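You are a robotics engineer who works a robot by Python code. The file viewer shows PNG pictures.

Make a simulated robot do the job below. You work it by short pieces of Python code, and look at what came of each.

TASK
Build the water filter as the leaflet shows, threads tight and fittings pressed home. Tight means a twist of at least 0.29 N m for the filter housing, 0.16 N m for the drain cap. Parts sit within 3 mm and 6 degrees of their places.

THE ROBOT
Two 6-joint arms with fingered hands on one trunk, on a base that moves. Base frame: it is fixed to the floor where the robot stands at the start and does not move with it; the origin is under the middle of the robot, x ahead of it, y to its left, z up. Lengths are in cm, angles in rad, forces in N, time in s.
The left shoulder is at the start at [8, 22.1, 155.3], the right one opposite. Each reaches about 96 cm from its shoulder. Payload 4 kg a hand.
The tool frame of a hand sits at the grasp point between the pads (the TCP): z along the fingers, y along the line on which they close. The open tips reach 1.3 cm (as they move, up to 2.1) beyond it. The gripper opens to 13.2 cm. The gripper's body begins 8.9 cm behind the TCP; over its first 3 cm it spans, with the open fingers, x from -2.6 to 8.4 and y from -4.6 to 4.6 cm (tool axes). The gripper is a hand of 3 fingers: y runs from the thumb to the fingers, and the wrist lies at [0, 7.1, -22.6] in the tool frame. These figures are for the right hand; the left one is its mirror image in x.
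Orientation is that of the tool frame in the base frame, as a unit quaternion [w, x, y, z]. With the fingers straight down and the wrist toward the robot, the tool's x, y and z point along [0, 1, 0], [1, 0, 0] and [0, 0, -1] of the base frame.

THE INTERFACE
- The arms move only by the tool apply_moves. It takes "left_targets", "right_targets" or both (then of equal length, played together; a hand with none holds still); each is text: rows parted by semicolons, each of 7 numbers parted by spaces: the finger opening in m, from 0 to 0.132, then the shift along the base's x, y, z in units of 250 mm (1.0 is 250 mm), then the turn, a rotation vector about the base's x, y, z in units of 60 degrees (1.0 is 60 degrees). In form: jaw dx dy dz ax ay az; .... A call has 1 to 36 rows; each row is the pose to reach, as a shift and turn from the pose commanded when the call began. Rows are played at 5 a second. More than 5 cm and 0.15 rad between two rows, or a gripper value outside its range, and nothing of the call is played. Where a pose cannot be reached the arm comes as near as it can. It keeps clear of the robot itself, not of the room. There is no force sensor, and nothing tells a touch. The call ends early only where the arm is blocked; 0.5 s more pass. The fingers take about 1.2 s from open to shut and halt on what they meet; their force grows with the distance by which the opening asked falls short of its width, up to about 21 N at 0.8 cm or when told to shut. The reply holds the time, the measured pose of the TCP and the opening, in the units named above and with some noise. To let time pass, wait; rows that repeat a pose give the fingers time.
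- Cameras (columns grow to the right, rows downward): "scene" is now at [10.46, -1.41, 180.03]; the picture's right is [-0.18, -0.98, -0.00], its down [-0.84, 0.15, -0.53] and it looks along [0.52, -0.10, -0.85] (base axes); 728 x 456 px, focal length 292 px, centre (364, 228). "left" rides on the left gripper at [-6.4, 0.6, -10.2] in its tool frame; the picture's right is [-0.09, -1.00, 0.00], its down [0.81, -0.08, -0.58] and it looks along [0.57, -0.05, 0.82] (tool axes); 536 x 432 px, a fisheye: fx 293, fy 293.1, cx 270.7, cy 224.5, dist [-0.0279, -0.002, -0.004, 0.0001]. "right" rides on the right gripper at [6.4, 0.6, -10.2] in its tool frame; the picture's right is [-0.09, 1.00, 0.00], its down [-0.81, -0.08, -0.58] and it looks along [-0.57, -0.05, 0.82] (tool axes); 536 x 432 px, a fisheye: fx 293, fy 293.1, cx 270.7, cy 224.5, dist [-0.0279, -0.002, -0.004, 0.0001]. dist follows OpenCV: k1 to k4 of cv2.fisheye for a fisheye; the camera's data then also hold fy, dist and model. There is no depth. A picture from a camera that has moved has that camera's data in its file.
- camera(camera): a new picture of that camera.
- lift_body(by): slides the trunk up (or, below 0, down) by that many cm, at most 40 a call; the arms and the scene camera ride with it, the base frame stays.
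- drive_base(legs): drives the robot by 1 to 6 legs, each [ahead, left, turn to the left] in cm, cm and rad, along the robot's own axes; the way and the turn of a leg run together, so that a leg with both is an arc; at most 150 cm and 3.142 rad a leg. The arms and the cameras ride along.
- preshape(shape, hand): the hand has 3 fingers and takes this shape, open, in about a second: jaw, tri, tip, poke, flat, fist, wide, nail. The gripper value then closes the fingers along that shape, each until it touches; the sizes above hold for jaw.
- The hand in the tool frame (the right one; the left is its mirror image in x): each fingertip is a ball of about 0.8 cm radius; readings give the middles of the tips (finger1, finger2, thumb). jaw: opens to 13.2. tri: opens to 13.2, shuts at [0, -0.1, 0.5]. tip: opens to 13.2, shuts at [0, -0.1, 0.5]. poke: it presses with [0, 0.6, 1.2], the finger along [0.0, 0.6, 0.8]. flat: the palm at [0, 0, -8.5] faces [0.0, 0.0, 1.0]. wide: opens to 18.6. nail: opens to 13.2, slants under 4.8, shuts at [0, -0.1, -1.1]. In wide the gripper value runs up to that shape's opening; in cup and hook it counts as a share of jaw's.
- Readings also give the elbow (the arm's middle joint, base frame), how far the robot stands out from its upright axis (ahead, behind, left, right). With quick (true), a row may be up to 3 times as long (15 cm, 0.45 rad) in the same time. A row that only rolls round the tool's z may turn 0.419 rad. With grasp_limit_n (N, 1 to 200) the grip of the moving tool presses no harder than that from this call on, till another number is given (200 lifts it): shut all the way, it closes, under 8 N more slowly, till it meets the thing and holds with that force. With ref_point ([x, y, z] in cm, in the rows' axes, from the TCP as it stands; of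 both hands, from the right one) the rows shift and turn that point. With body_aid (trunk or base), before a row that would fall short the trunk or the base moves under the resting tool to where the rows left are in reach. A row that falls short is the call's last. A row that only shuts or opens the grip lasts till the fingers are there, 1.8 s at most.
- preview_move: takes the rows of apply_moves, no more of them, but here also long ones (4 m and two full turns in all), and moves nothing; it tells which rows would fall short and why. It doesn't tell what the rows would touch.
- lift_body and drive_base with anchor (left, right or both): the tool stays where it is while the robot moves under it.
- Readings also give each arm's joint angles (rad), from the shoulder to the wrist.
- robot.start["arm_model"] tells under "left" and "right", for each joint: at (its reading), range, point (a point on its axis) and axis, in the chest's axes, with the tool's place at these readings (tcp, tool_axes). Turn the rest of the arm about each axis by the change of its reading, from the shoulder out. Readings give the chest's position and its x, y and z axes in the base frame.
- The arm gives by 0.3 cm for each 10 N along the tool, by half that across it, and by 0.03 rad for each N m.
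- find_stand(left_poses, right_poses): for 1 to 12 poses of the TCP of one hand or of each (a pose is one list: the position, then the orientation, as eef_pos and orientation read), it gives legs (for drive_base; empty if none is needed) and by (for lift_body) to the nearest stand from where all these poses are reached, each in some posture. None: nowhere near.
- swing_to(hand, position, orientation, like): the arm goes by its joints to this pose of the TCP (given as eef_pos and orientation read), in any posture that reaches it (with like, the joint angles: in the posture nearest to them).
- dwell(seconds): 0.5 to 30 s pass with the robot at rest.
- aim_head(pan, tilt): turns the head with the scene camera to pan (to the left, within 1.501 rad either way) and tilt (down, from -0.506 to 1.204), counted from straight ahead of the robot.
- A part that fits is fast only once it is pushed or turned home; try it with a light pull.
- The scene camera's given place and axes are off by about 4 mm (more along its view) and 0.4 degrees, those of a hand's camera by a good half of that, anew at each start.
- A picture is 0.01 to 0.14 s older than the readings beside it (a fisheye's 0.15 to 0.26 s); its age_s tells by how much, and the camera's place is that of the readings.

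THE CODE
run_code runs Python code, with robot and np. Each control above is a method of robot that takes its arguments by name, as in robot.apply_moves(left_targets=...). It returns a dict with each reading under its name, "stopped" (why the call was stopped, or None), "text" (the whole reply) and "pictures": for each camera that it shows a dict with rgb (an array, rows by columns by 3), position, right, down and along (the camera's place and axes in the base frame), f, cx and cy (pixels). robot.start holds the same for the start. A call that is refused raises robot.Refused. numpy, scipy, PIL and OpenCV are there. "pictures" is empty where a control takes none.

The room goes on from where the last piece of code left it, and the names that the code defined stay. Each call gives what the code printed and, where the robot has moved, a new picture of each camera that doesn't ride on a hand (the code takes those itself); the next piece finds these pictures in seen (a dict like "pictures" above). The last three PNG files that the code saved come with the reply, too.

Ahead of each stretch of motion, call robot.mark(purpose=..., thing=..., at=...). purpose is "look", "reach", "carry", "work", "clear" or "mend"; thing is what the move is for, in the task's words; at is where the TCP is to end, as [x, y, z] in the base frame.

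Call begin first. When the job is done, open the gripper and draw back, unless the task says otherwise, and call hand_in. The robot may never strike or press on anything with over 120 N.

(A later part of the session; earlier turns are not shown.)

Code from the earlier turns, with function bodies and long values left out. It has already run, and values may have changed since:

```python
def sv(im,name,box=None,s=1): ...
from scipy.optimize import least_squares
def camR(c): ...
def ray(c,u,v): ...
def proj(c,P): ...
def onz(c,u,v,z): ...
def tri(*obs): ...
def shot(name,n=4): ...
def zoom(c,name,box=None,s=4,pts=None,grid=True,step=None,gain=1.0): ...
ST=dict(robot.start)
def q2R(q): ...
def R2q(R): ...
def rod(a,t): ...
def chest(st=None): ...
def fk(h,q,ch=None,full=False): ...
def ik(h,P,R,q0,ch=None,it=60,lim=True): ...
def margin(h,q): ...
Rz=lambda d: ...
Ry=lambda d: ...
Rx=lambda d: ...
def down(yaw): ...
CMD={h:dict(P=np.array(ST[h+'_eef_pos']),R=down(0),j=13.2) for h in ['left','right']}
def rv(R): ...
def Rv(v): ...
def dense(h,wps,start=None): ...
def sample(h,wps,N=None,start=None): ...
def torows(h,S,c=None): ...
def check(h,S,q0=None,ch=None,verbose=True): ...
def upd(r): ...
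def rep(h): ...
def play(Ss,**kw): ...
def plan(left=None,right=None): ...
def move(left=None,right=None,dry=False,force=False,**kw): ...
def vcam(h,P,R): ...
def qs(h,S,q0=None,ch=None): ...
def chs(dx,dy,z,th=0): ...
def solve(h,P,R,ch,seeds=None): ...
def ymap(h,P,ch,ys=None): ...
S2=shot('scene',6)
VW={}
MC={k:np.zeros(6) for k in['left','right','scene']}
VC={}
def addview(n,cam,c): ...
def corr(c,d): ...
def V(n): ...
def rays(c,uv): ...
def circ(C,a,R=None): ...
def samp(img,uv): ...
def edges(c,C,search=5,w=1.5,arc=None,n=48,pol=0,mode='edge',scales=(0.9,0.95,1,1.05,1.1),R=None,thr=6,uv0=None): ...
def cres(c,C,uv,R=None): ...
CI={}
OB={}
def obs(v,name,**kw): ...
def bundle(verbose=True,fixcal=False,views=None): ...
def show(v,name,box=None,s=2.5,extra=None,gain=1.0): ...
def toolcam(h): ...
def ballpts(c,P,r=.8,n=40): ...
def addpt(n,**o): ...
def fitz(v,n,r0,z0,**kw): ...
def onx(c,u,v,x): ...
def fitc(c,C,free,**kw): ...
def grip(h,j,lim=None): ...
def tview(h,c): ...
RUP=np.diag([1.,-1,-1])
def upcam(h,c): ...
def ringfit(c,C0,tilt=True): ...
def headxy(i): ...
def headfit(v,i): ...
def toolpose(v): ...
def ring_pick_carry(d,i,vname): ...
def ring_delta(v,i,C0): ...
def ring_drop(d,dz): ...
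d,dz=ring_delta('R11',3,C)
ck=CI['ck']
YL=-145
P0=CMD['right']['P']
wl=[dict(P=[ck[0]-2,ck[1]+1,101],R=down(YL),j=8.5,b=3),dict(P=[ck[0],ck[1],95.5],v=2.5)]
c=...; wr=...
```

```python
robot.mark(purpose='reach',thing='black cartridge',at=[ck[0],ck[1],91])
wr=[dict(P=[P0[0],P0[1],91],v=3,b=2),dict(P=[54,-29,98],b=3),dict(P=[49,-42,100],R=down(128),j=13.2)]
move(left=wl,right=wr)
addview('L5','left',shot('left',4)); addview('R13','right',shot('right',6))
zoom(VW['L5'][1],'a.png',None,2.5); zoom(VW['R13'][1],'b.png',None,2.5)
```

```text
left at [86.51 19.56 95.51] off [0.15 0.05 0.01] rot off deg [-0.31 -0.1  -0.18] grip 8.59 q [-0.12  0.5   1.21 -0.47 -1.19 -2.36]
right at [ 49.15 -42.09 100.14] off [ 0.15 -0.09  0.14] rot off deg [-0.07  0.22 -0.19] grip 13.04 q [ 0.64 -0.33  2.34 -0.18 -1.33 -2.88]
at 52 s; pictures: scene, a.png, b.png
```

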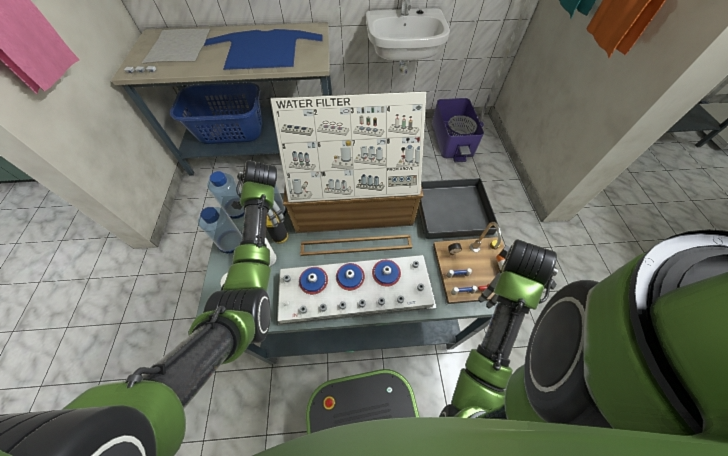

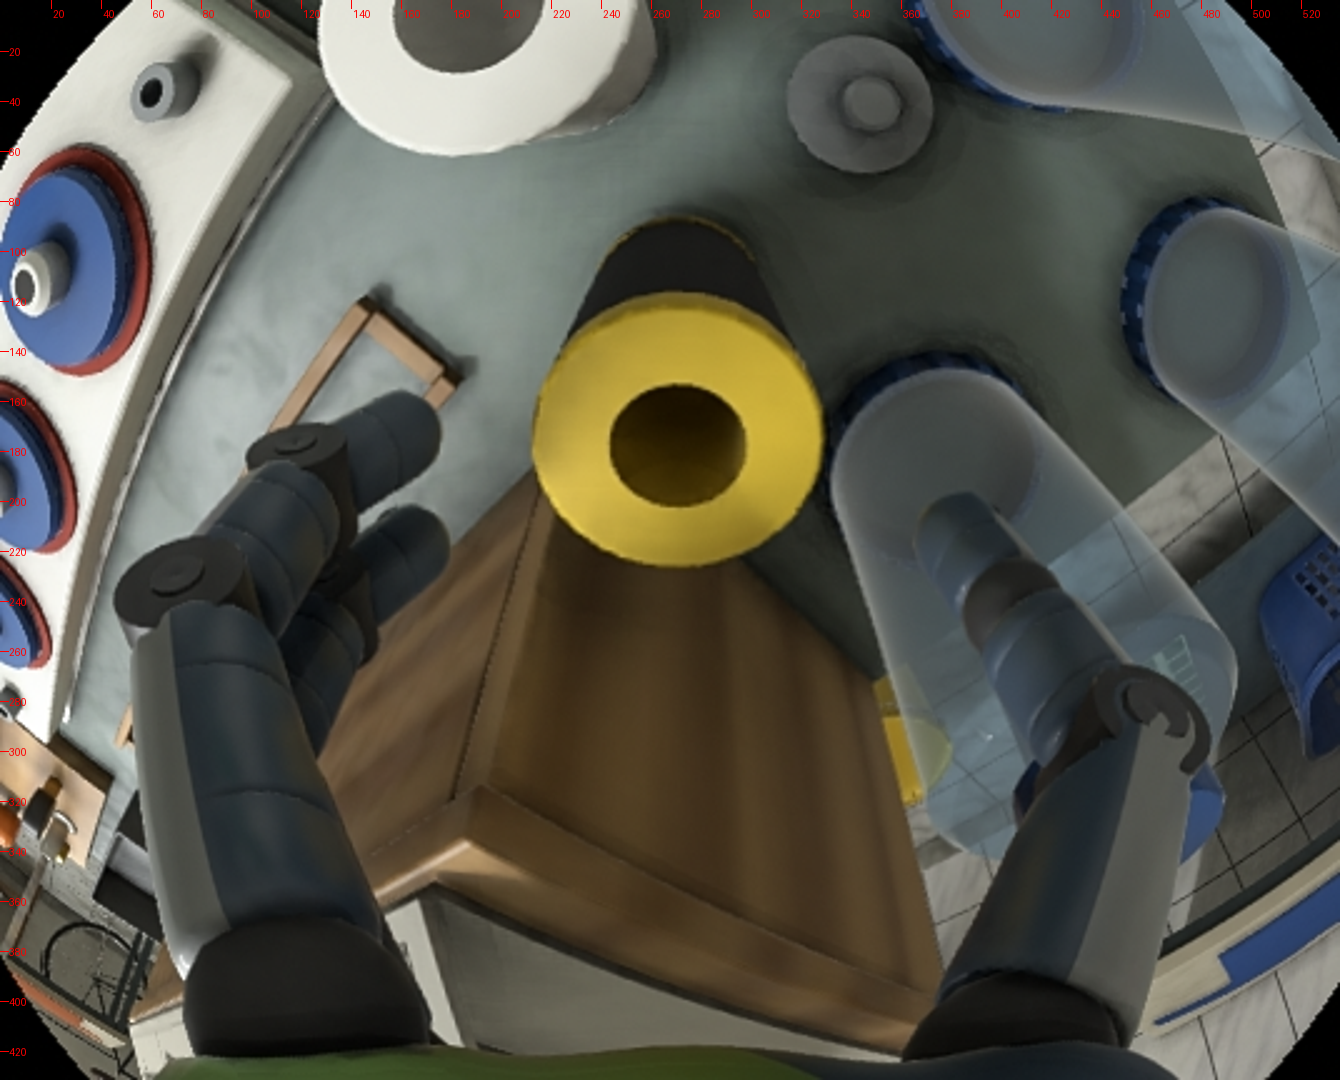

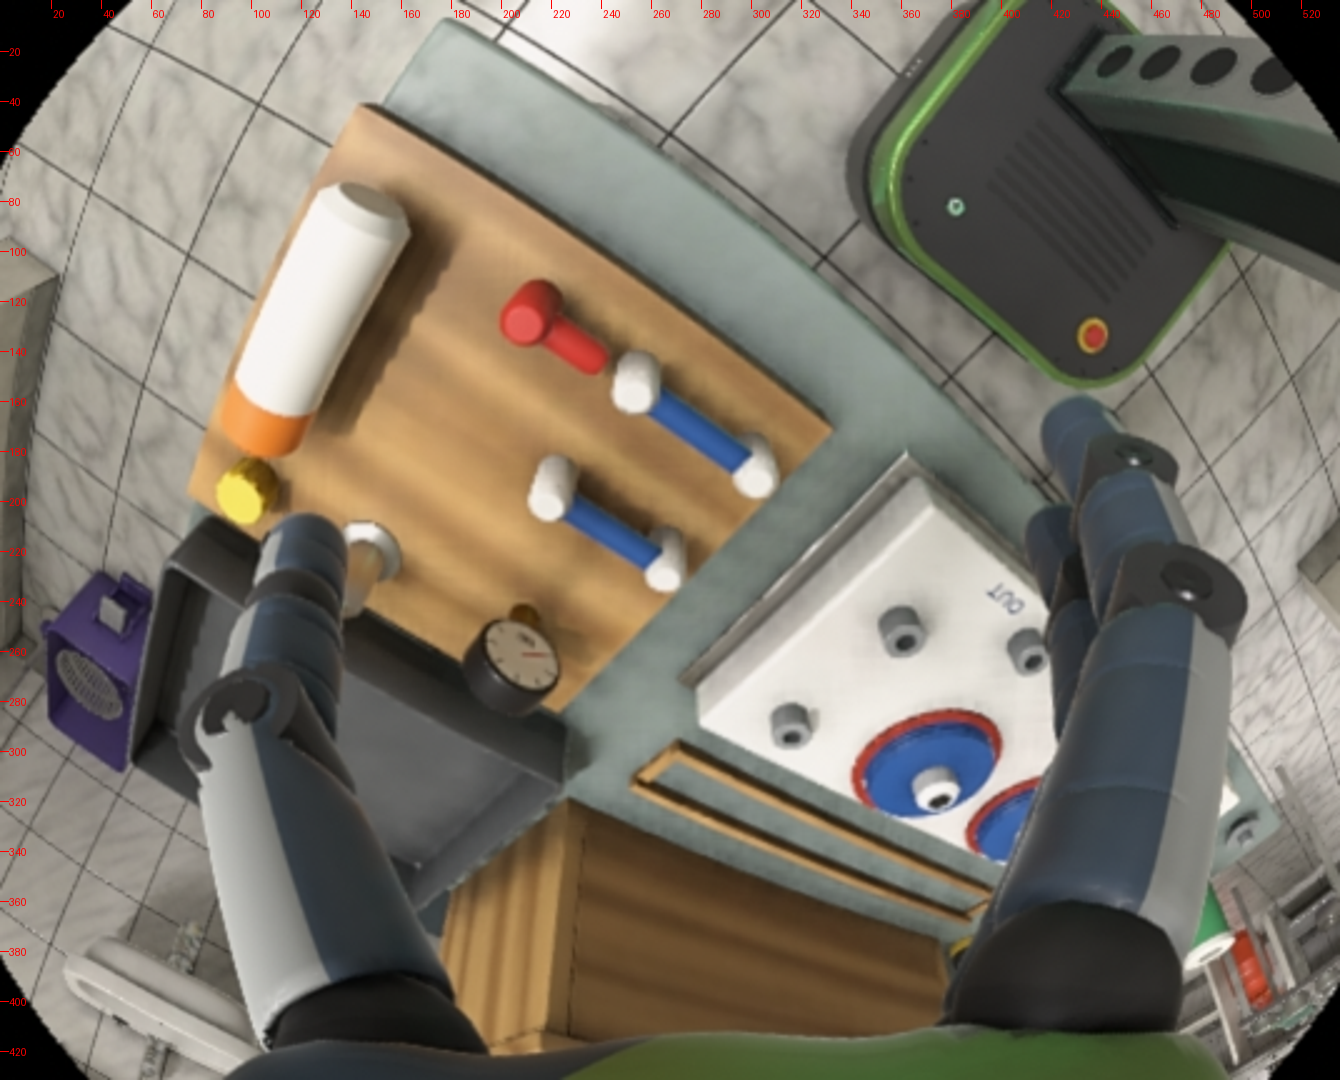

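```python
obs('L5','ck',search=6,pol=1,scales=(1,)); obs('L5','cw',search=5,pol=1,scales=(1,),arc=(0,80)); obs('L5','pg',search=4,pol=1,scales=(1,)); obs('L5','sp1',search=4,pol=1,scales=(1,)); obs('L5','k3',search=4,scales=(1,),thr=3)
CI['pf1']=np.r_[onz(V('R13'),361.5,256,85.56),.5]
for n in['pf1','pf2','p6','sp3']: obs('R13',n,search=4,pol=1,scales=(1,))
bundle(verbose=['ck','cw','k3','sp3','pf1','pf2','p6'])
print(toolpose('L5')[0],CMD['left']['P'])
zoom(VW['L5'][1],'a.png',(310,60,536,360),4,gain=1.5)
for nm,xy in [('B',(98.8,21.2)),('A',(102.5,35.4))]:
    print(nm,fitc(V('L5'),np.r_[xy,80.15,4.7],[0,1,3],search=5,scales=(.95,1,1.05),w=2,arc=(180,70)))
```

```text
cost 194.1 it 5
left [-0.16 -0.19 -0.18  0.1   0.16 -0.05] sd [0.05 0.09 0.11 0.08 0.08 0.09]
right [-0.13 -0.13 -0.37  0.15  0.07  0.06] sd [0.07 0.11 0.11 0.09 0.09 0.08]
scene [-0.    0.14 -0.61 -0.07  0.06 -0.03] sd [0.36 0.36 0.34 0.23 0.23 0.22]
ck     [86.34 19.51 92.48  1.38] sd [0.06 0.05 0.14] R2:0.09 R3:0.06 L1:0.17 L2:0.11 R1:0.11 S0:0.31 L5:0.17
cw     [77.68 24.04 92.48  1.37] sd [0.05 0.05 0.14] R2:0.08 R3:0.07 L1:0.07 L2:0.14 L0:0.10 L5:0.07
k3     [86.05 28.91 82.93  0.87] sd [0.07 0.06 0.16] L1:0.15 L2:0.20 L0:0.23 L5:0.22
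p6     [ 53.65 -17.73  85.53   0.51] sd [0.08 0.09 0.15] R11:0.07 R13:0.12
pf1    [ 56.28 -24.94  85.53   0.51] sd [0.09 0.1  0.15] R13:0.09
pf2    [ 64.22 -25.51  85.53   0.51] sd [0.09 0.09 0.15] R11:0.05 R13:0.08
sp3    [ 63.28 -15.48  86.96   0.67] sd [0.08 0.09 0.14] R11:0.10 R13:0.30
[86.56 19.5  95.53] [86.36 19.51 95.5 ]
B (array([99.27, 21.14, 80.15,  4.78]), 48, np.float64(0.11428368983301804))
A (array([103.17,  36.28,  80.15,   4.73]), 44, np.float64(0.110549503764944))
at 52 s; pictures: a.png
```

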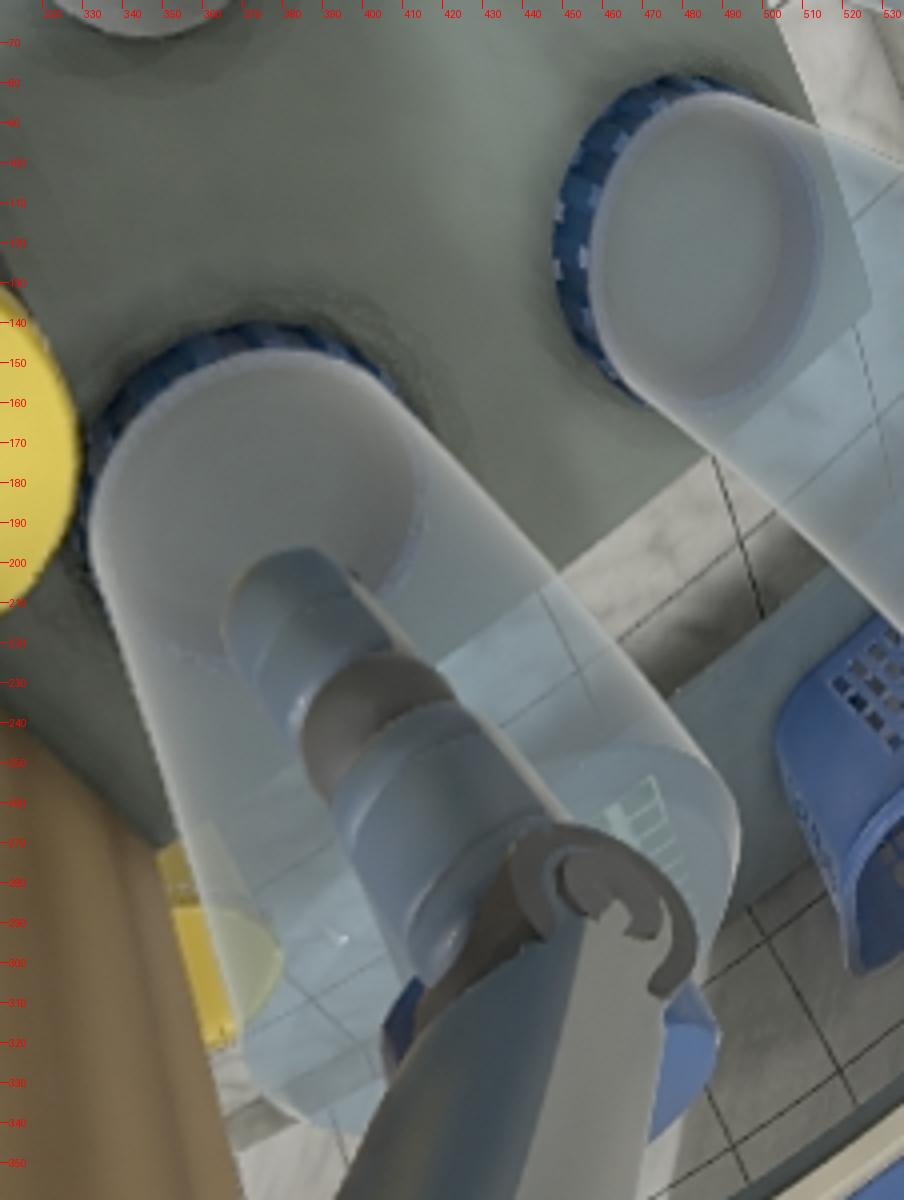

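```python
move(left=[dict(P=CMD['left']['P']+[-.1,.1,-4.5],v=2)])
grip('left',3,200)
addview('L6','left',shot('left',3))
def cartfit(c,C0,Rb=np.eye(3)):
    C=np.array(C0,float)
    q1=edges(c,np.r_[C,1.375],search=10,pol=1,scales=(.95,1,1.05),w=2)
    C=least_squares(lambda x:cres(c,np.r_[x,1.375],q1),C,loss='soft_l1',f_scale=.3).x
    q2=edges(c,np.r_[C,2.88],search=1,scales=(1,),w=2,arc=(0,70))
    q3=edges(c,np.r_[C[:2],C[2]-12.3,2.88],search=4,scales=(1,),w=1.5,arc=(180,60))
    def f(x):
        R=Rv(np.radians(np.r_[x[3:],0])); return np.r_[cres(c,np.r_[x[:3],1.375],q1,R),cres(c,np.r_[x[:3],2.88],q2,R),cres(c,np.r_[x[:3]-R[:,2]*12.3,2.88],q3,R)]
    s=least_squares(f,np.r_[C,0,0],loss='soft_l1',f_scale=.3); R=Rv(np.radians(np.r_[s.x[3:],0]))
    return s.x[:3],s.x[:3]-R[:,2]*12.3,np.sqrt(np.median(s.fun**2)),np.vstack([q1,q2,q3])
print('L5 world',cartfit(V('L5'),CI['ck'][:3])[:3])
T,B,e,q=cartfit(upcam('left',VW['L6'][1]),[0,-.15,1.5]); print(T,B,e)
print('L6 world',cartfit(V('L6'),CI['ck'][:3])[:3])
zoom(VW['L6'][1],'a.png',None,2.5,pts=q)
```

```text
left at [86.38 19.76 91.  ] off [0.12 0.15 0.  ] rot off deg [-0.31 -0.1  -0.18] grip 8.59 q [-0.11  0.5   1.08 -0.5  -1.07 -2.29]
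left at [86.21 19.7  90.86] off [-0.05  0.09 -0.14] rot off deg [-0.36  0.06 -0.18] grip 5.08 q [-0.11  0.5   1.08 -0.5  -1.07 -2.29]
tips [[-1.14, 3.29, 0.47], [1.24, 3.41, 0.52], [-0.01, -3.36, 0.33]]
L5 world (array([86.28, 19.58, 92.66]), array([86.31, 19.5 , 80.36]), np.float64(0.17115956467663776))
[-0.04 -0.23  1.67] [  0.01  -0.15 -10.63] 0.19863014636048834
L6 world (array([86.1 , 19.57, 92.55]), array([86.18, 19.55, 80.25]), np.float64(0.19638018970821952))
at 54 s; pictures: scene, a.png
```

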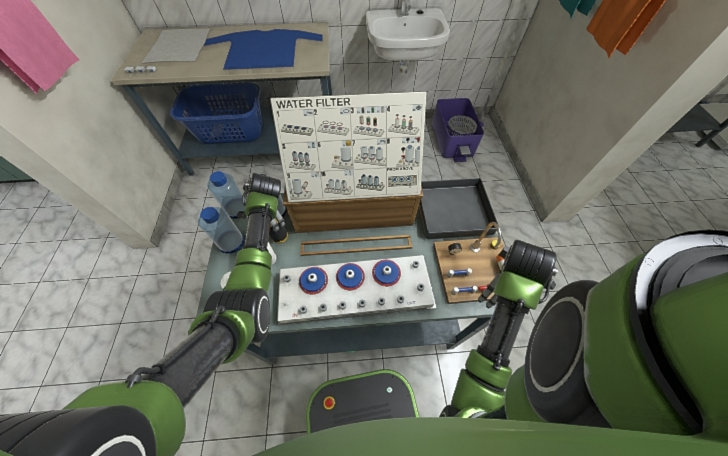

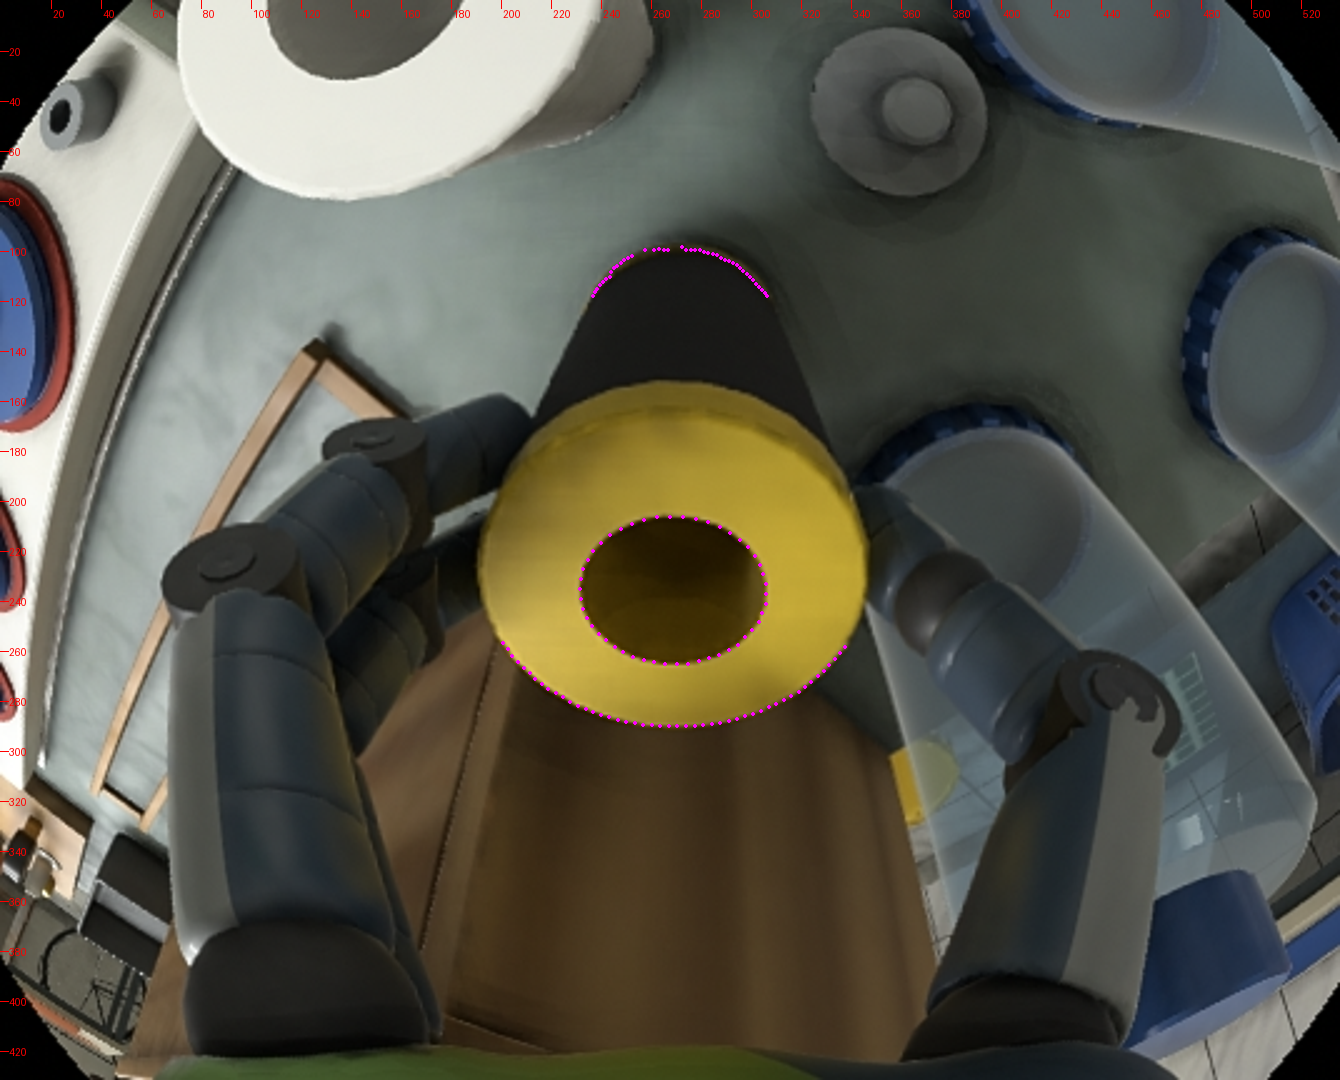

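```python
H=headxy(3); off=down(YL)@(RUP@B); P0=CMD['left']['P']
robot.mark(purpose='carry',thing='black cartridge',at=[H[0],H[1],96])
w=[dict(P=[P0[0]-.2,P0[1],97],v=3,b=2),dict(P=[77,14.3,99.8],b=2),dict(P=[H[0]-off[0],H[1]-off[1],99.8],b=1.5),dict(P=[H[0]-off[0],H[1]-off[1],98.2],v=1.5)]
move(left=w,dry=True)
move(left=w)
addview('L7','left',shot('left',3)); addview('R14','right',shot('right',4))
T,B,e,q=cartfit(upcam('left',VW['L7'][1]),T); print(T,B,e)
zoom(VW['L7'][1],'a.png',None,2.5,pts=q); zoom(VW['R14'][1],'b.png',(300,260,440,400),6)
```

```text
left 15 rows; margin 0.25 err 0.0001 max dq 0.15 elbow z min 113 q [-0.9   0.42  1.4  -0.71 -1.73 -1.78]
left at [ 63.3  -15.42  98.36] off [-0.12 -0.01  0.16] rot off deg [-0.31 -0.1  -0.18] grip 5.1 q [-0.91  0.41  1.43 -0.71 -1.74 -1.78]
[-0.03 -0.23  1.64] [ -0.03  -0.07 -10.66] 0.12991517308859693
at 58 s; pictures: scene, a.png, b.png
```

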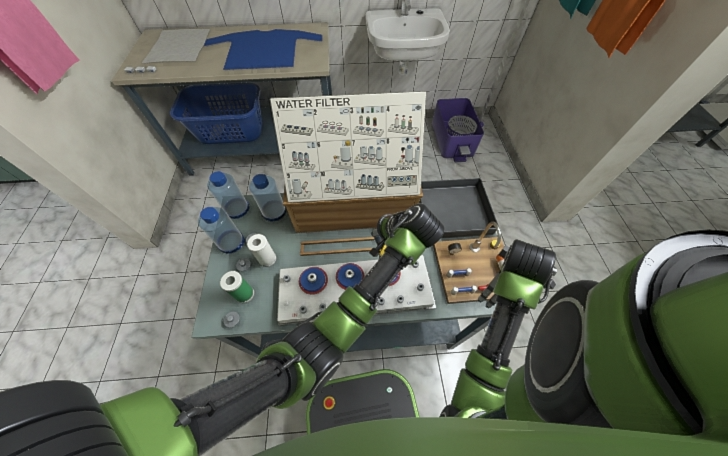

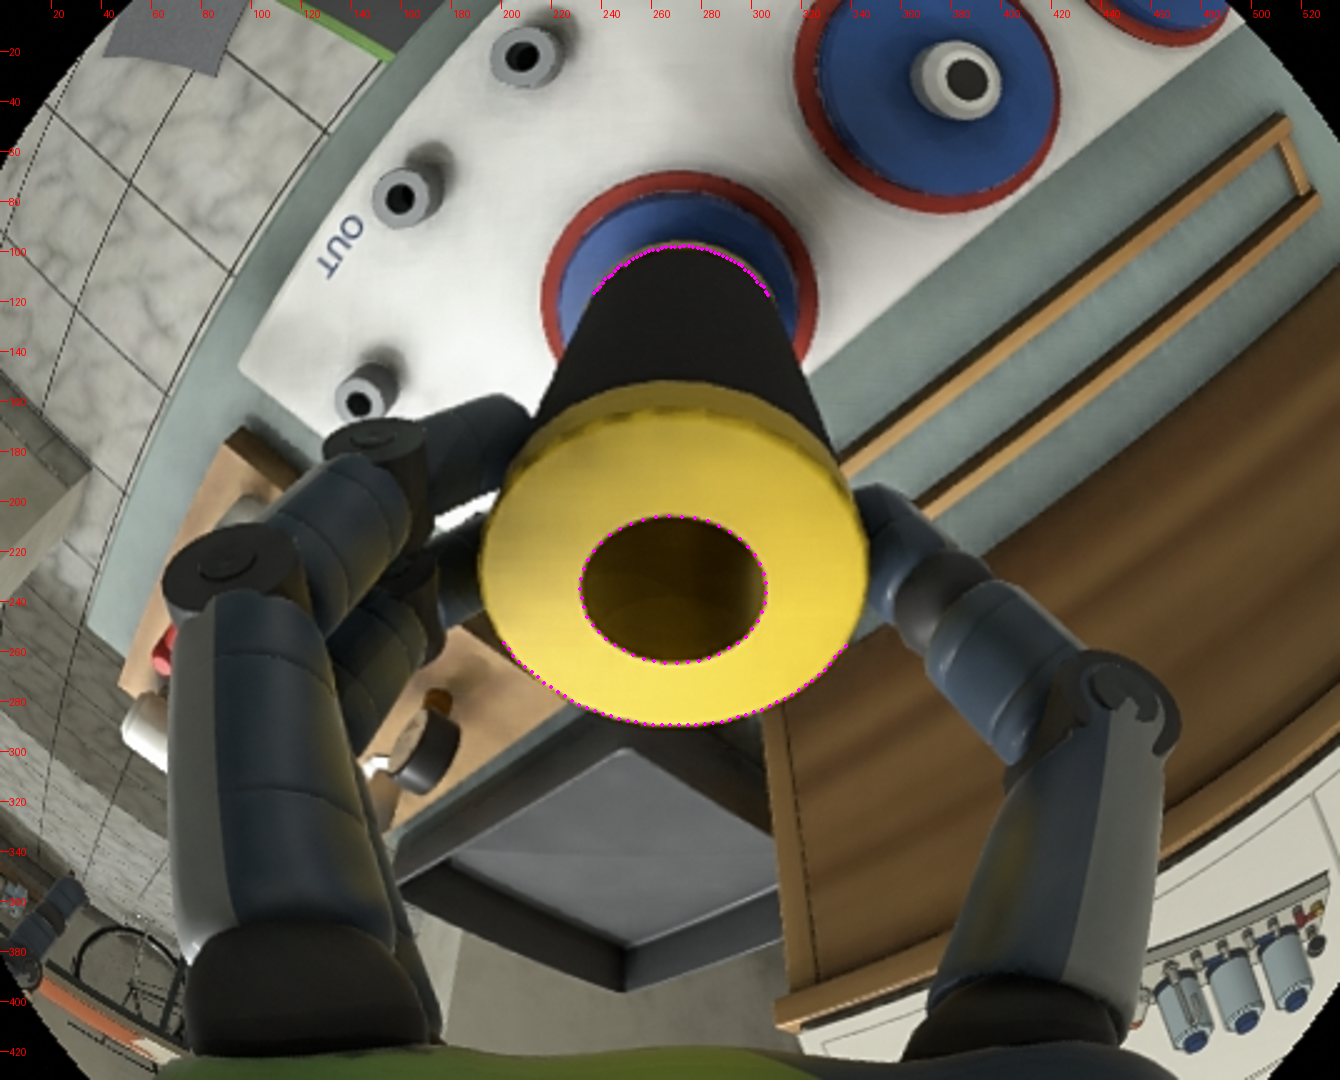

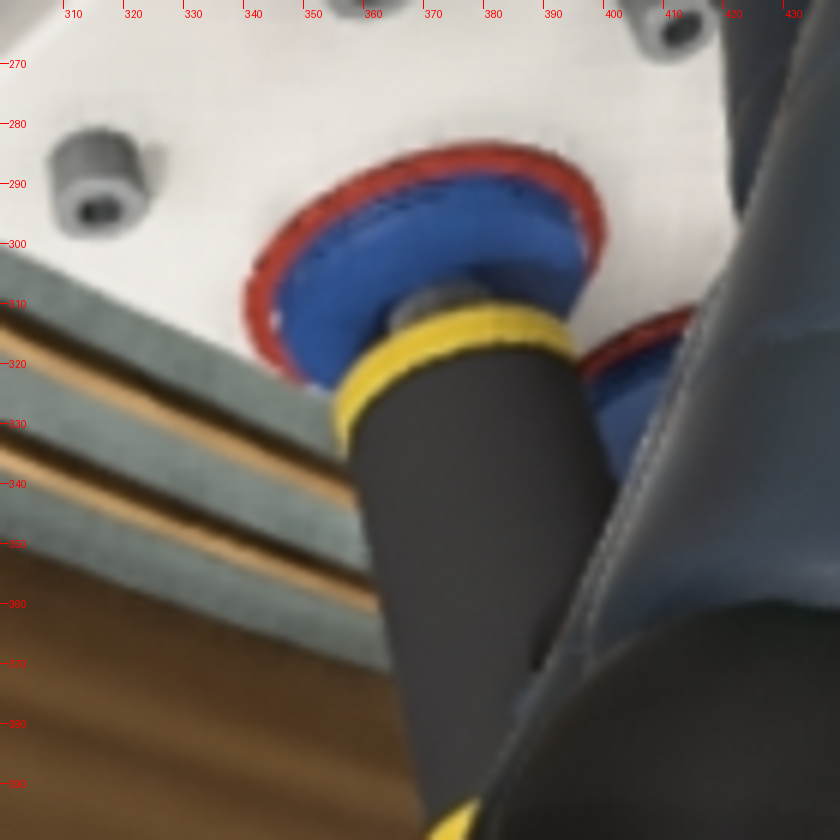

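```python
def localize(v,names,search=5):
    cam,c=VW[v]; ob={}
    for it,sr in enumerate([search,1]):
        for n in names:
            q=edges(V(v),CI[n],search=sr,pol=1,scales=(1,),w=1.5)
            if len(q)>12: ob[n]=q
        def f(x):
            cc=corr(c,MC[cam]+x); return np.r_[np.concatenate([cres(cc,CI[n],q)/.35*np.sqrt(4/48) for n,q in ob.items()]),x/np.array([.12,.12,.12,.1,.1,.1])]
        VC[v]=least_squares(f,VC[v],loss='soft_l1').x
    for n,q in ob.items(): OB[(v,n)]=q
    print(v,'VC',VC[v],{n:round(float(np.linalg.norm(q.mean(0)-proj(V(v),circ(CI[n],np.linspace(0,2*np.pi,48,endpoint=False))).mean(0))),2) for n,q in ob.items()})
localize('L7',['p5','p6','pf1','sp2']); localize('R14',['pf1','pf2','p6'])
P,R=toolpose('L7'); print('tool',P,CMD['left']['P'],'top',P+R@(RUP@T),'bottom',P+R@(RUP@B),'head',headxy(3))
print(fitc(V('R14'),np.r_[headxy(3),87.5,2.88],[0,1],search=3,scales=(1,),arc=(180,75),w=1.5))
print(fitc(V('L7'),np.r_[headxy(3),87.5,2.88],[0,1],search=1,scales=(1,),arc=(180,60),w=1.5,pol=-1))
zoom(VW['L7'][1],'a.png',(210,60,335,160),8)
```

```text
L7 VC [-0.2   0.2   0.02  0.01  0.05 -0.01] {'p5': 0.66, 'p6': 0.07, 'pf1': 0.11, 'sp2': 0.13}
R14 VC [ 0.05 -0.05  0.19  0.03  0.   -0.02] {'pf1': 0.01, 'pf2': 0.42, 'p6': 0.1}
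tool [ 63.55 -15.48  98.31] [ 63.42 -15.41  98.2 ] top [ 63.34 -15.59  99.94] bottom [ 63.51 -15.51  87.64] head [ 63.3  -15.51]
(array([ 63.29, -15.73,  87.5 ,   2.88]), 48, np.float64(0.0630082409066031))
(array([ 63.42, -15.37,  87.5 ,   2.88]), 34, np.float64(0.21230931937211986))
at 58 s; pictures: a.png
```

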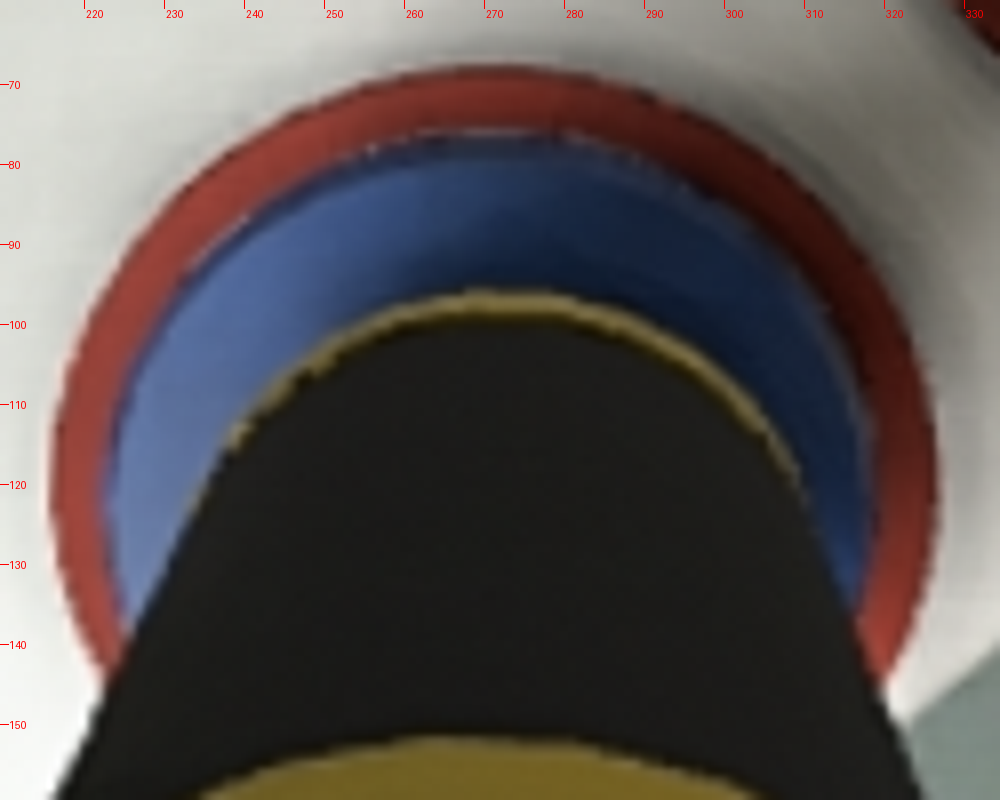

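```python
P0=CMD['left']['P']+np.array([-.17,-.05,0])
move(left=[dict(P=P0+[0,0,-.4],v=1,b=1),dict(P=P0+[0,0,-2.6],v=.7)])
addview('L8','left',shot('left',3)); addview('R15','right',shot('right',4))
T2,B2,e,q=cartfit(upcam('left',VW['L8'][1]),T); print(T2,B2,e)
localize('L8',['p5','p6','pf1','sp2']); P,R=toolpose('L8'); print('tool',P,CMD['left']['P'],'top',P+R@(RUP@T2),'bottom',P+R@(RUP@B2),'head',headxy(3))
print(fitc(V('R15'),np.r_[headxy(3),85.4,2.88],[2],search=3,scales=(1,),arc=(180,75),w=1.5))
zoom(VW['R15'][1],'b.png',(300,260,440,400),6)
```

```text
left at [ 63.4  -15.54  96.18] off [ 0.15 -0.08  0.58] rot off deg [-0.31 -0.1  -0.18] grip 5.1 q [-0.91  0.4   1.38 -0.7  -1.69 -1.74]
[-0.06 -0.21  1.74] [ -0.26  -0.01 -10.56] 0.18675675820145926
L8 VC [ 0.01  0.11 -0.    0.03  0.06  0.05] {'p5': 0.62, 'p6': 0.07, 'pf1': 2.67, 'sp2': 0.38}
tool [ 63.44 -15.6   96.25] [ 63.25 -15.46  95.6 ] top [ 63.23 -15.67  97.99] bottom [ 63.32 -15.41  85.69] head [ 63.3  -15.51]
(array([ 63.3 , -15.51,  85.37,   2.88]), 48, np.float64(0.16964109618328374))
at 59 s; pictures: scene, b.png
```

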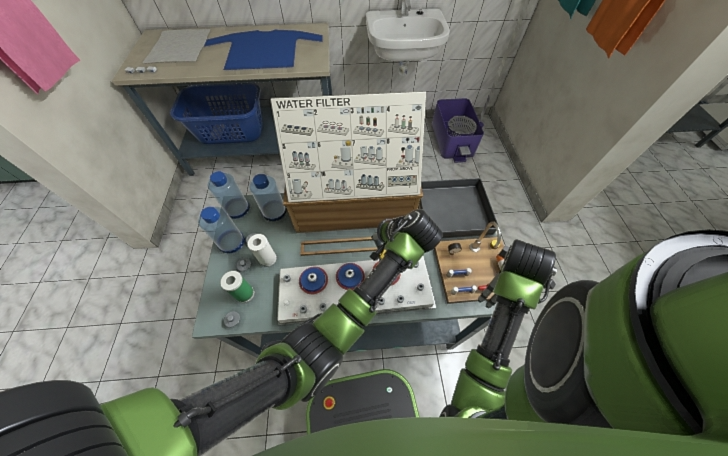

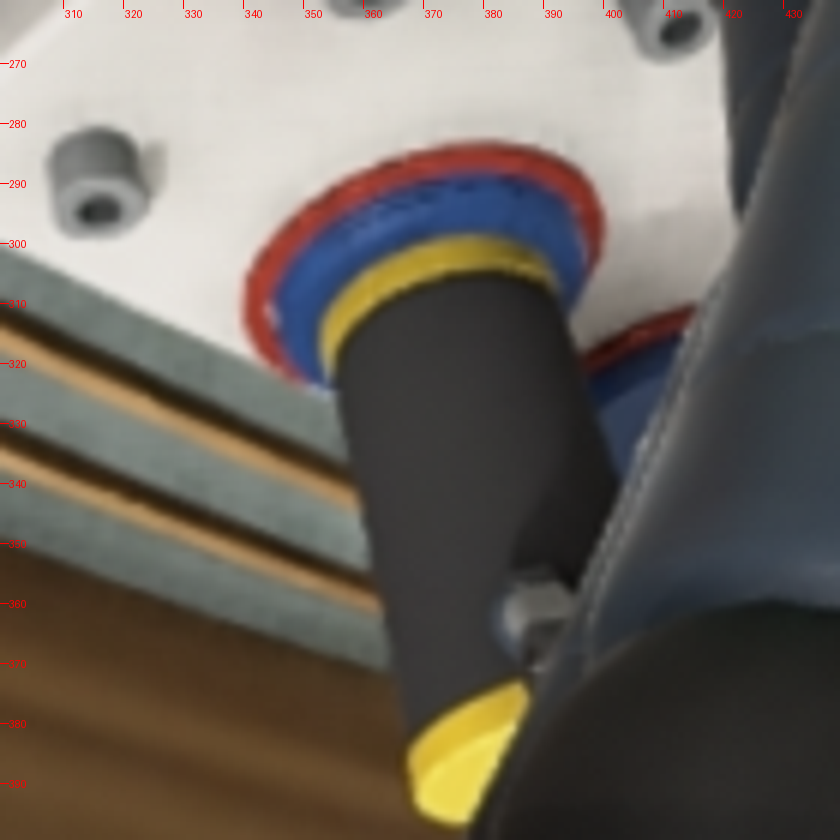

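```python
def release(h,j,dz=0):
    c=CMD[h]; return play({h:[(c['P']+[0,0,dz],c['R'],c['j']),(c['P']+[0,0,dz],c['R'],j),(c['P']+[0,0,dz],c['R'],j)]}) if dz else grip(h,j)
P0=CMD['left']['P']; cg=CI['cg']
robot.mark(purpose='clear',thing='black cartridge',at=[P0[0],P0[1],101])
release('left',8.3,.4)
robot.mark(purpose='reach',thing='green cartridge',at=[cg[0],cg[1],91])
w=[dict(P=[P0[0],P0[1],101.5],v=3,b=1.5),dict(P=[cg[0]+.05,cg[1]+.1,99],b=2),dict(P=[cg[0]+.05,cg[1]+.1,95],v=2.5)]
move(left=w,dry=True); move(left=w)
addview('L9','left',shot('left',3)); addview('R16','right',shot('right',4))
T,B,e,q=cartfit(upcam('left',VW['L9'][1]),[0,-.15,-2.5]); print(T,B,e)
print('black top',fitc(V('R16'),np.r_[headxy(3),97.85,1.375],[0,1,2],search=4,scales=(1,),pol=1))
zoom(VW['L9'][1],'a.png',None,2.2,pts=q);zoom(VW['R16'][1],'b.png',(300,270,440,420),5)
```

```text
left at [ 63.34 -15.48  96.14] off [ 0.09 -0.02  0.14] rot off deg [-0.31 -0.1  -0.18] grip 8.05 q [-0.91  0.4   1.38 -0.7  -1.69 -1.74]
left 17 rows; margin 0.21 err 0.0000 max dq 0.11 elbow z min 111 q [ 0.16 -0.04  1.93 -0.3  -1.25 -2.69]
left at [66.11 31.64 94.96] off [ 0.08 -0.02 -0.04] rot off deg [-0.31 -0.1  -0.18] grip 8.06 q [ 0.16 -0.06  1.94 -0.29 -1.25 -2.69]
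[-0.11 -0.18 -2.43] [ -0.09  -0.17 -14.73] 0.20254084946019935
black top (array([ 58.74, -21.53, 100.11,   1.38]), 13, np.float64(0.1681372581530255))
at 65 s; pictures: scene, a.png, b.png
```

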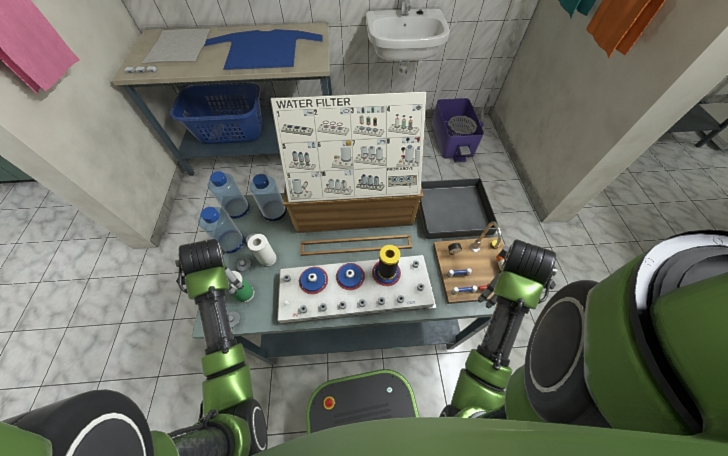

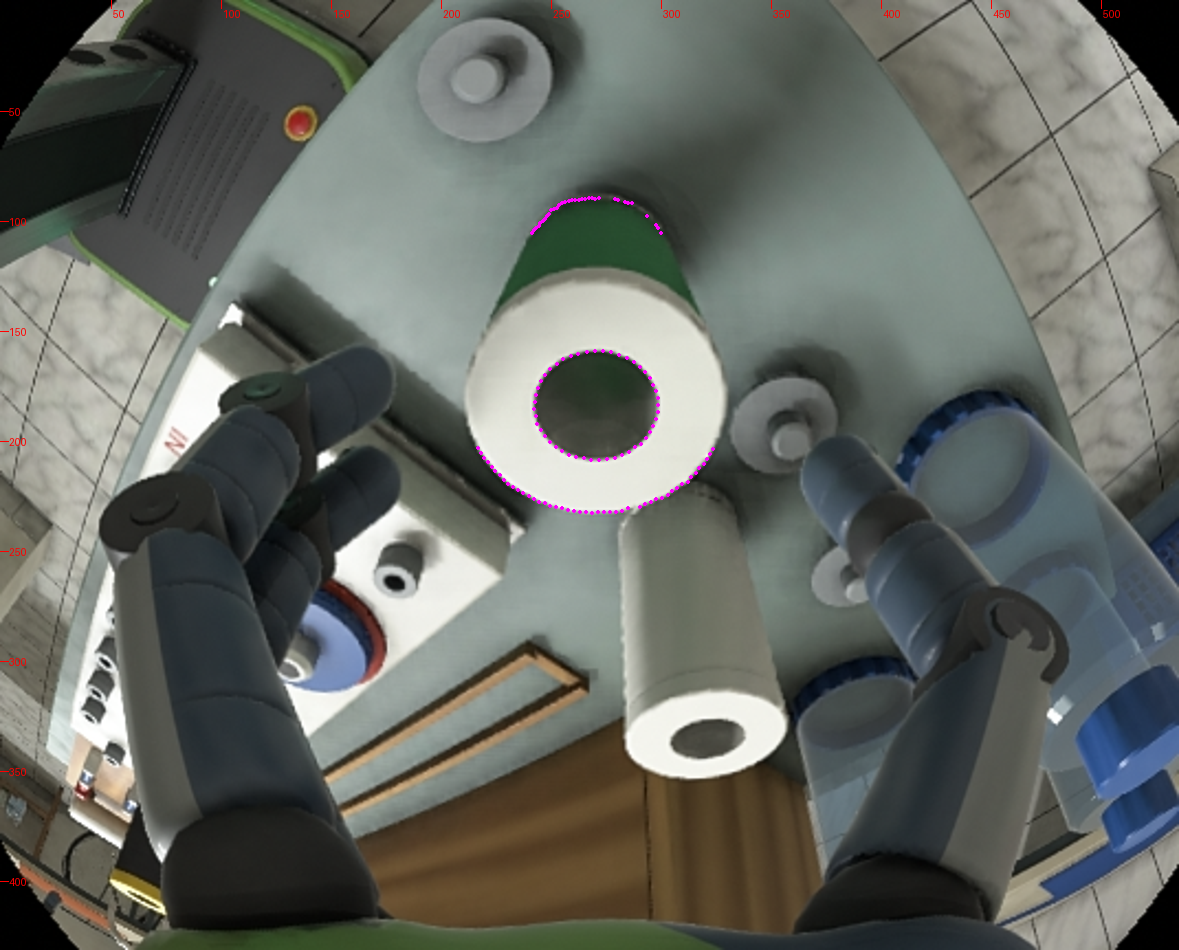

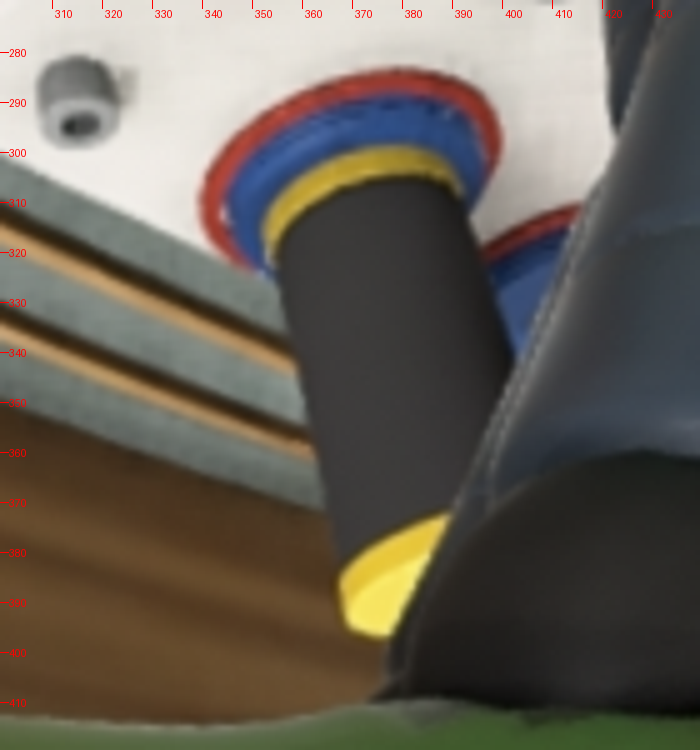

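```python
def cart_pick_carry(T,i,name,vn,via=None):
    d=down(YL)@(RUP@(T-np.array([-.04,-.2,1.62])))
    move(left=[dict(P=CMD['left']['P']+d,v=2)])
    grip('left',3,200)
    T,B,e,q=cartfit(upcam('left',shot('left',2)),[0,-.2,1.6]); print('in hand',T,B,e)
    if e>.5 or abs(ST['left_grip_width']-5.1)>.3: return
    H=headxy(i); off=down(YL)@(RUP@np.array([0,-.1,0])); P0=CMD['left']['P']; G=H-off[:2]+[-.15,0]
    robot.mark(purpose='carry',thing=name,at=[H[0],H[1],96])
    w=[dict(P=[P0[0],P0[1],98.5],v=3,b=2)]+([dict(P=via,b=2)] if via else [])+[dict(P=[G[0],G[1],99.8],b=1.5),dict(P=[G[0],G[1],98.1],v=1.5)]
    move(left=w)
    addview(vn,'left',shot('left',3))
    T,B,e,q=cartfit(upcam('left',VW[vn][1]),T); print(T,B,e); zoom(VW[vn][1],'a.png',None,2.2,pts=q)
    return T,B
T,B=cart_pick_carry(T,2,'green cartridge','L10',via=[65.5,22,99.8])
localize('L10',['p3','p4','p5','sp1'])
P,R=toolpose('L10'); print('tool',P,CMD['left']['P'],'top',P+R@(RUP@T),'bottom',P+R@(RUP@B),'head',headxy(2))
```

```text
left at [66.15 31.84 90.99] off [0.14 0.11 0.04] rot off deg [-0.36  0.06 -0.18] grip 8.06 q [ 0.16 -0.07  1.84 -0.3  -1.14 -2.66]
left at [66.16 31.83 90.96] off [0.15 0.1  0.01] rot off deg [-0.31  0.16 -0.18] grip 5.22 q [ 0.17 -0.07  1.84 -0.3  -1.14 -2.66]
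tips [[-1.14, 3.41, 0.54], [1.13, 3.5, 0.54], [-0.08, -3.33, 0.26]]
in hand [ 0.04 -0.3   1.64] [  0.09  -0.22 -10.66] 0.13986711318802988
left at [64.42 -3.44 98.15] off [ 0.22 -0.    0.05] rot off deg [-0.1   0.05 -0.18] grip 5.18 q [-0.73  0.2   1.74 -0.68 -1.7  -1.98]
[-0.   -0.3   1.66] [ -0.14  -0.03 -10.63] 0.19415538262763535
L10 VC [ 0.06  0.11 -0.13 -0.03 -0.05  0.02] {'p3': 0.03, 'p4': 0.14, 'p5': 0.4, 'sp1': 0.05}
tool [64.43 -3.47 98.37] [64.2  -3.44 98.1 ] top [ 64.19  -3.64 100.03] bottom [64.33 -3.37 87.73] head [64.27 -3.49]
at 71 s; pictures: scene, a.png
```

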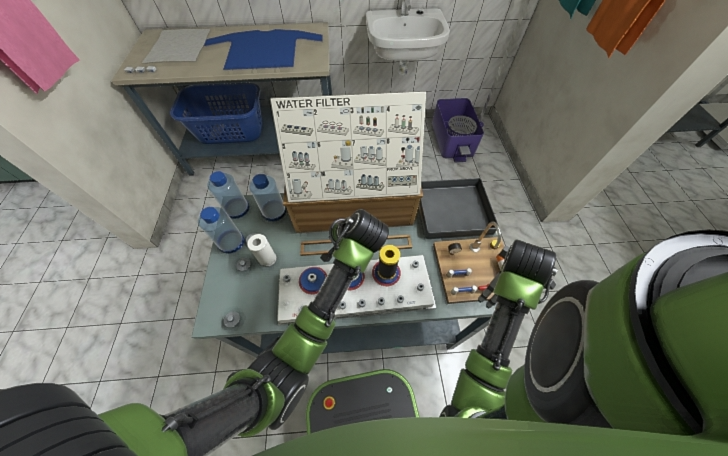

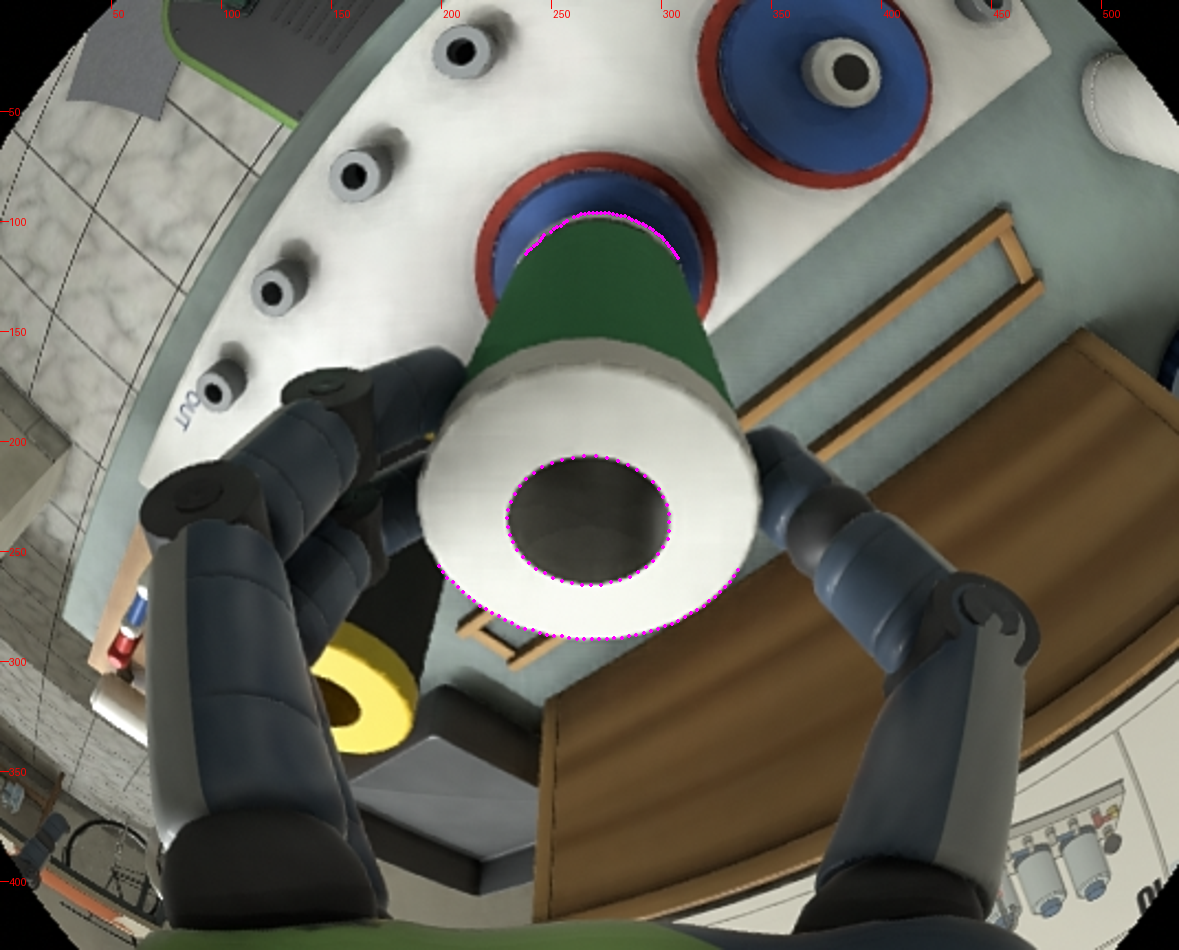

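```python
def cart_push(d,dz,i,vn,names):
    P0=CMD['left']['P']+np.r_[d,0]
    move(left=[dict(P=P0+[0,0,-.4],v=1,b=1),dict(P=P0+[0,0,-dz],v=.7)])
    addview(vn,'left',shot('left',3))
    T2,B2,e,q=cartfit(upcam('left',VW[vn][1]),T); print(T2,B2,e)
    localize(vn,names); P,R=toolpose(vn); top=P+R@(RUP@T2); print('tool',P,CMD['left']['P'],'top',top,'bottom',P+R@(RUP@B2),'head',headxy(i))
    return top
top=cart_push([-.04,-.07],2.5,2,'L11',['p3','p4','p5','sp1'])
if top[2]<98.15:
    P0=CMD['left']['P']; cw=CI['cw']
    robot.mark(purpose='clear',thing='green cartridge',at=[P0[0],P0[1],101])
    release('left',8.3,.4)
    robot.mark(purpose='reach',thing='white cartridge',at=[cw[0],cw[1],91])
    move(left=[dict(P=[P0[0],P0[1],101.5],v=3,b=1.5),dict(P=[cw[0]+.05,cw[1]+.1,99],b=2),dict(P=[cw[0]+.05,cw[1]+.1,95],v=2.5)])
    addview('L12','left',shot('left',3))
    T,B,e,q=cartfit(upcam('left',VW['L12'][1]),[0,-.15,-2.5]); print(T,B,e); zoom(VW['L12'][1],'a.png',None,2.2,pts=q)
```

```text
left at [64.24 -3.38 96.17] off [0.08 0.13 0.57] rot off deg [-0.31 -0.35 -0.18] grip 5.18 q [-0.73  0.18  1.69 -0.68 -1.65 -1.94]
[-0.   -0.27  1.74] [ -0.26  -0.08 -10.56] 0.1601020526751106
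L11 VC [-0.    0.14  0.15 -0.08 -0.05 -0.04] {'p3': 0.04, 'p4': 0.16, 'p5': 0.44, 'sp1': 0.07}
tool [64.4  -3.53 96.28] [64.16 -3.51 95.6 ] top [64.17 -3.68 98.02] bottom [64.24 -3.42 85.73] head [64.27 -3.49]
left at [64.13 -3.63 96.06] off [-0.03 -0.12  0.06] rot off deg [-0.15 -0.05 -0.28] grip 8.07 q [-0.73  0.18  1.69 -0.68 -1.65 -1.94]
left at [77.82 24.28 95.07] off [0.09 0.14 0.07] rot off deg [-0.26  0.   -0.28] grip 8.07 q [-0.04  0.24  1.59 -0.41 -1.26 -2.48]
[ 0.03 -0.23 -2.59] [  0.21  -0.23 -14.88] 0.17964229879507204
at 77 s; pictures: scene, a.png
```

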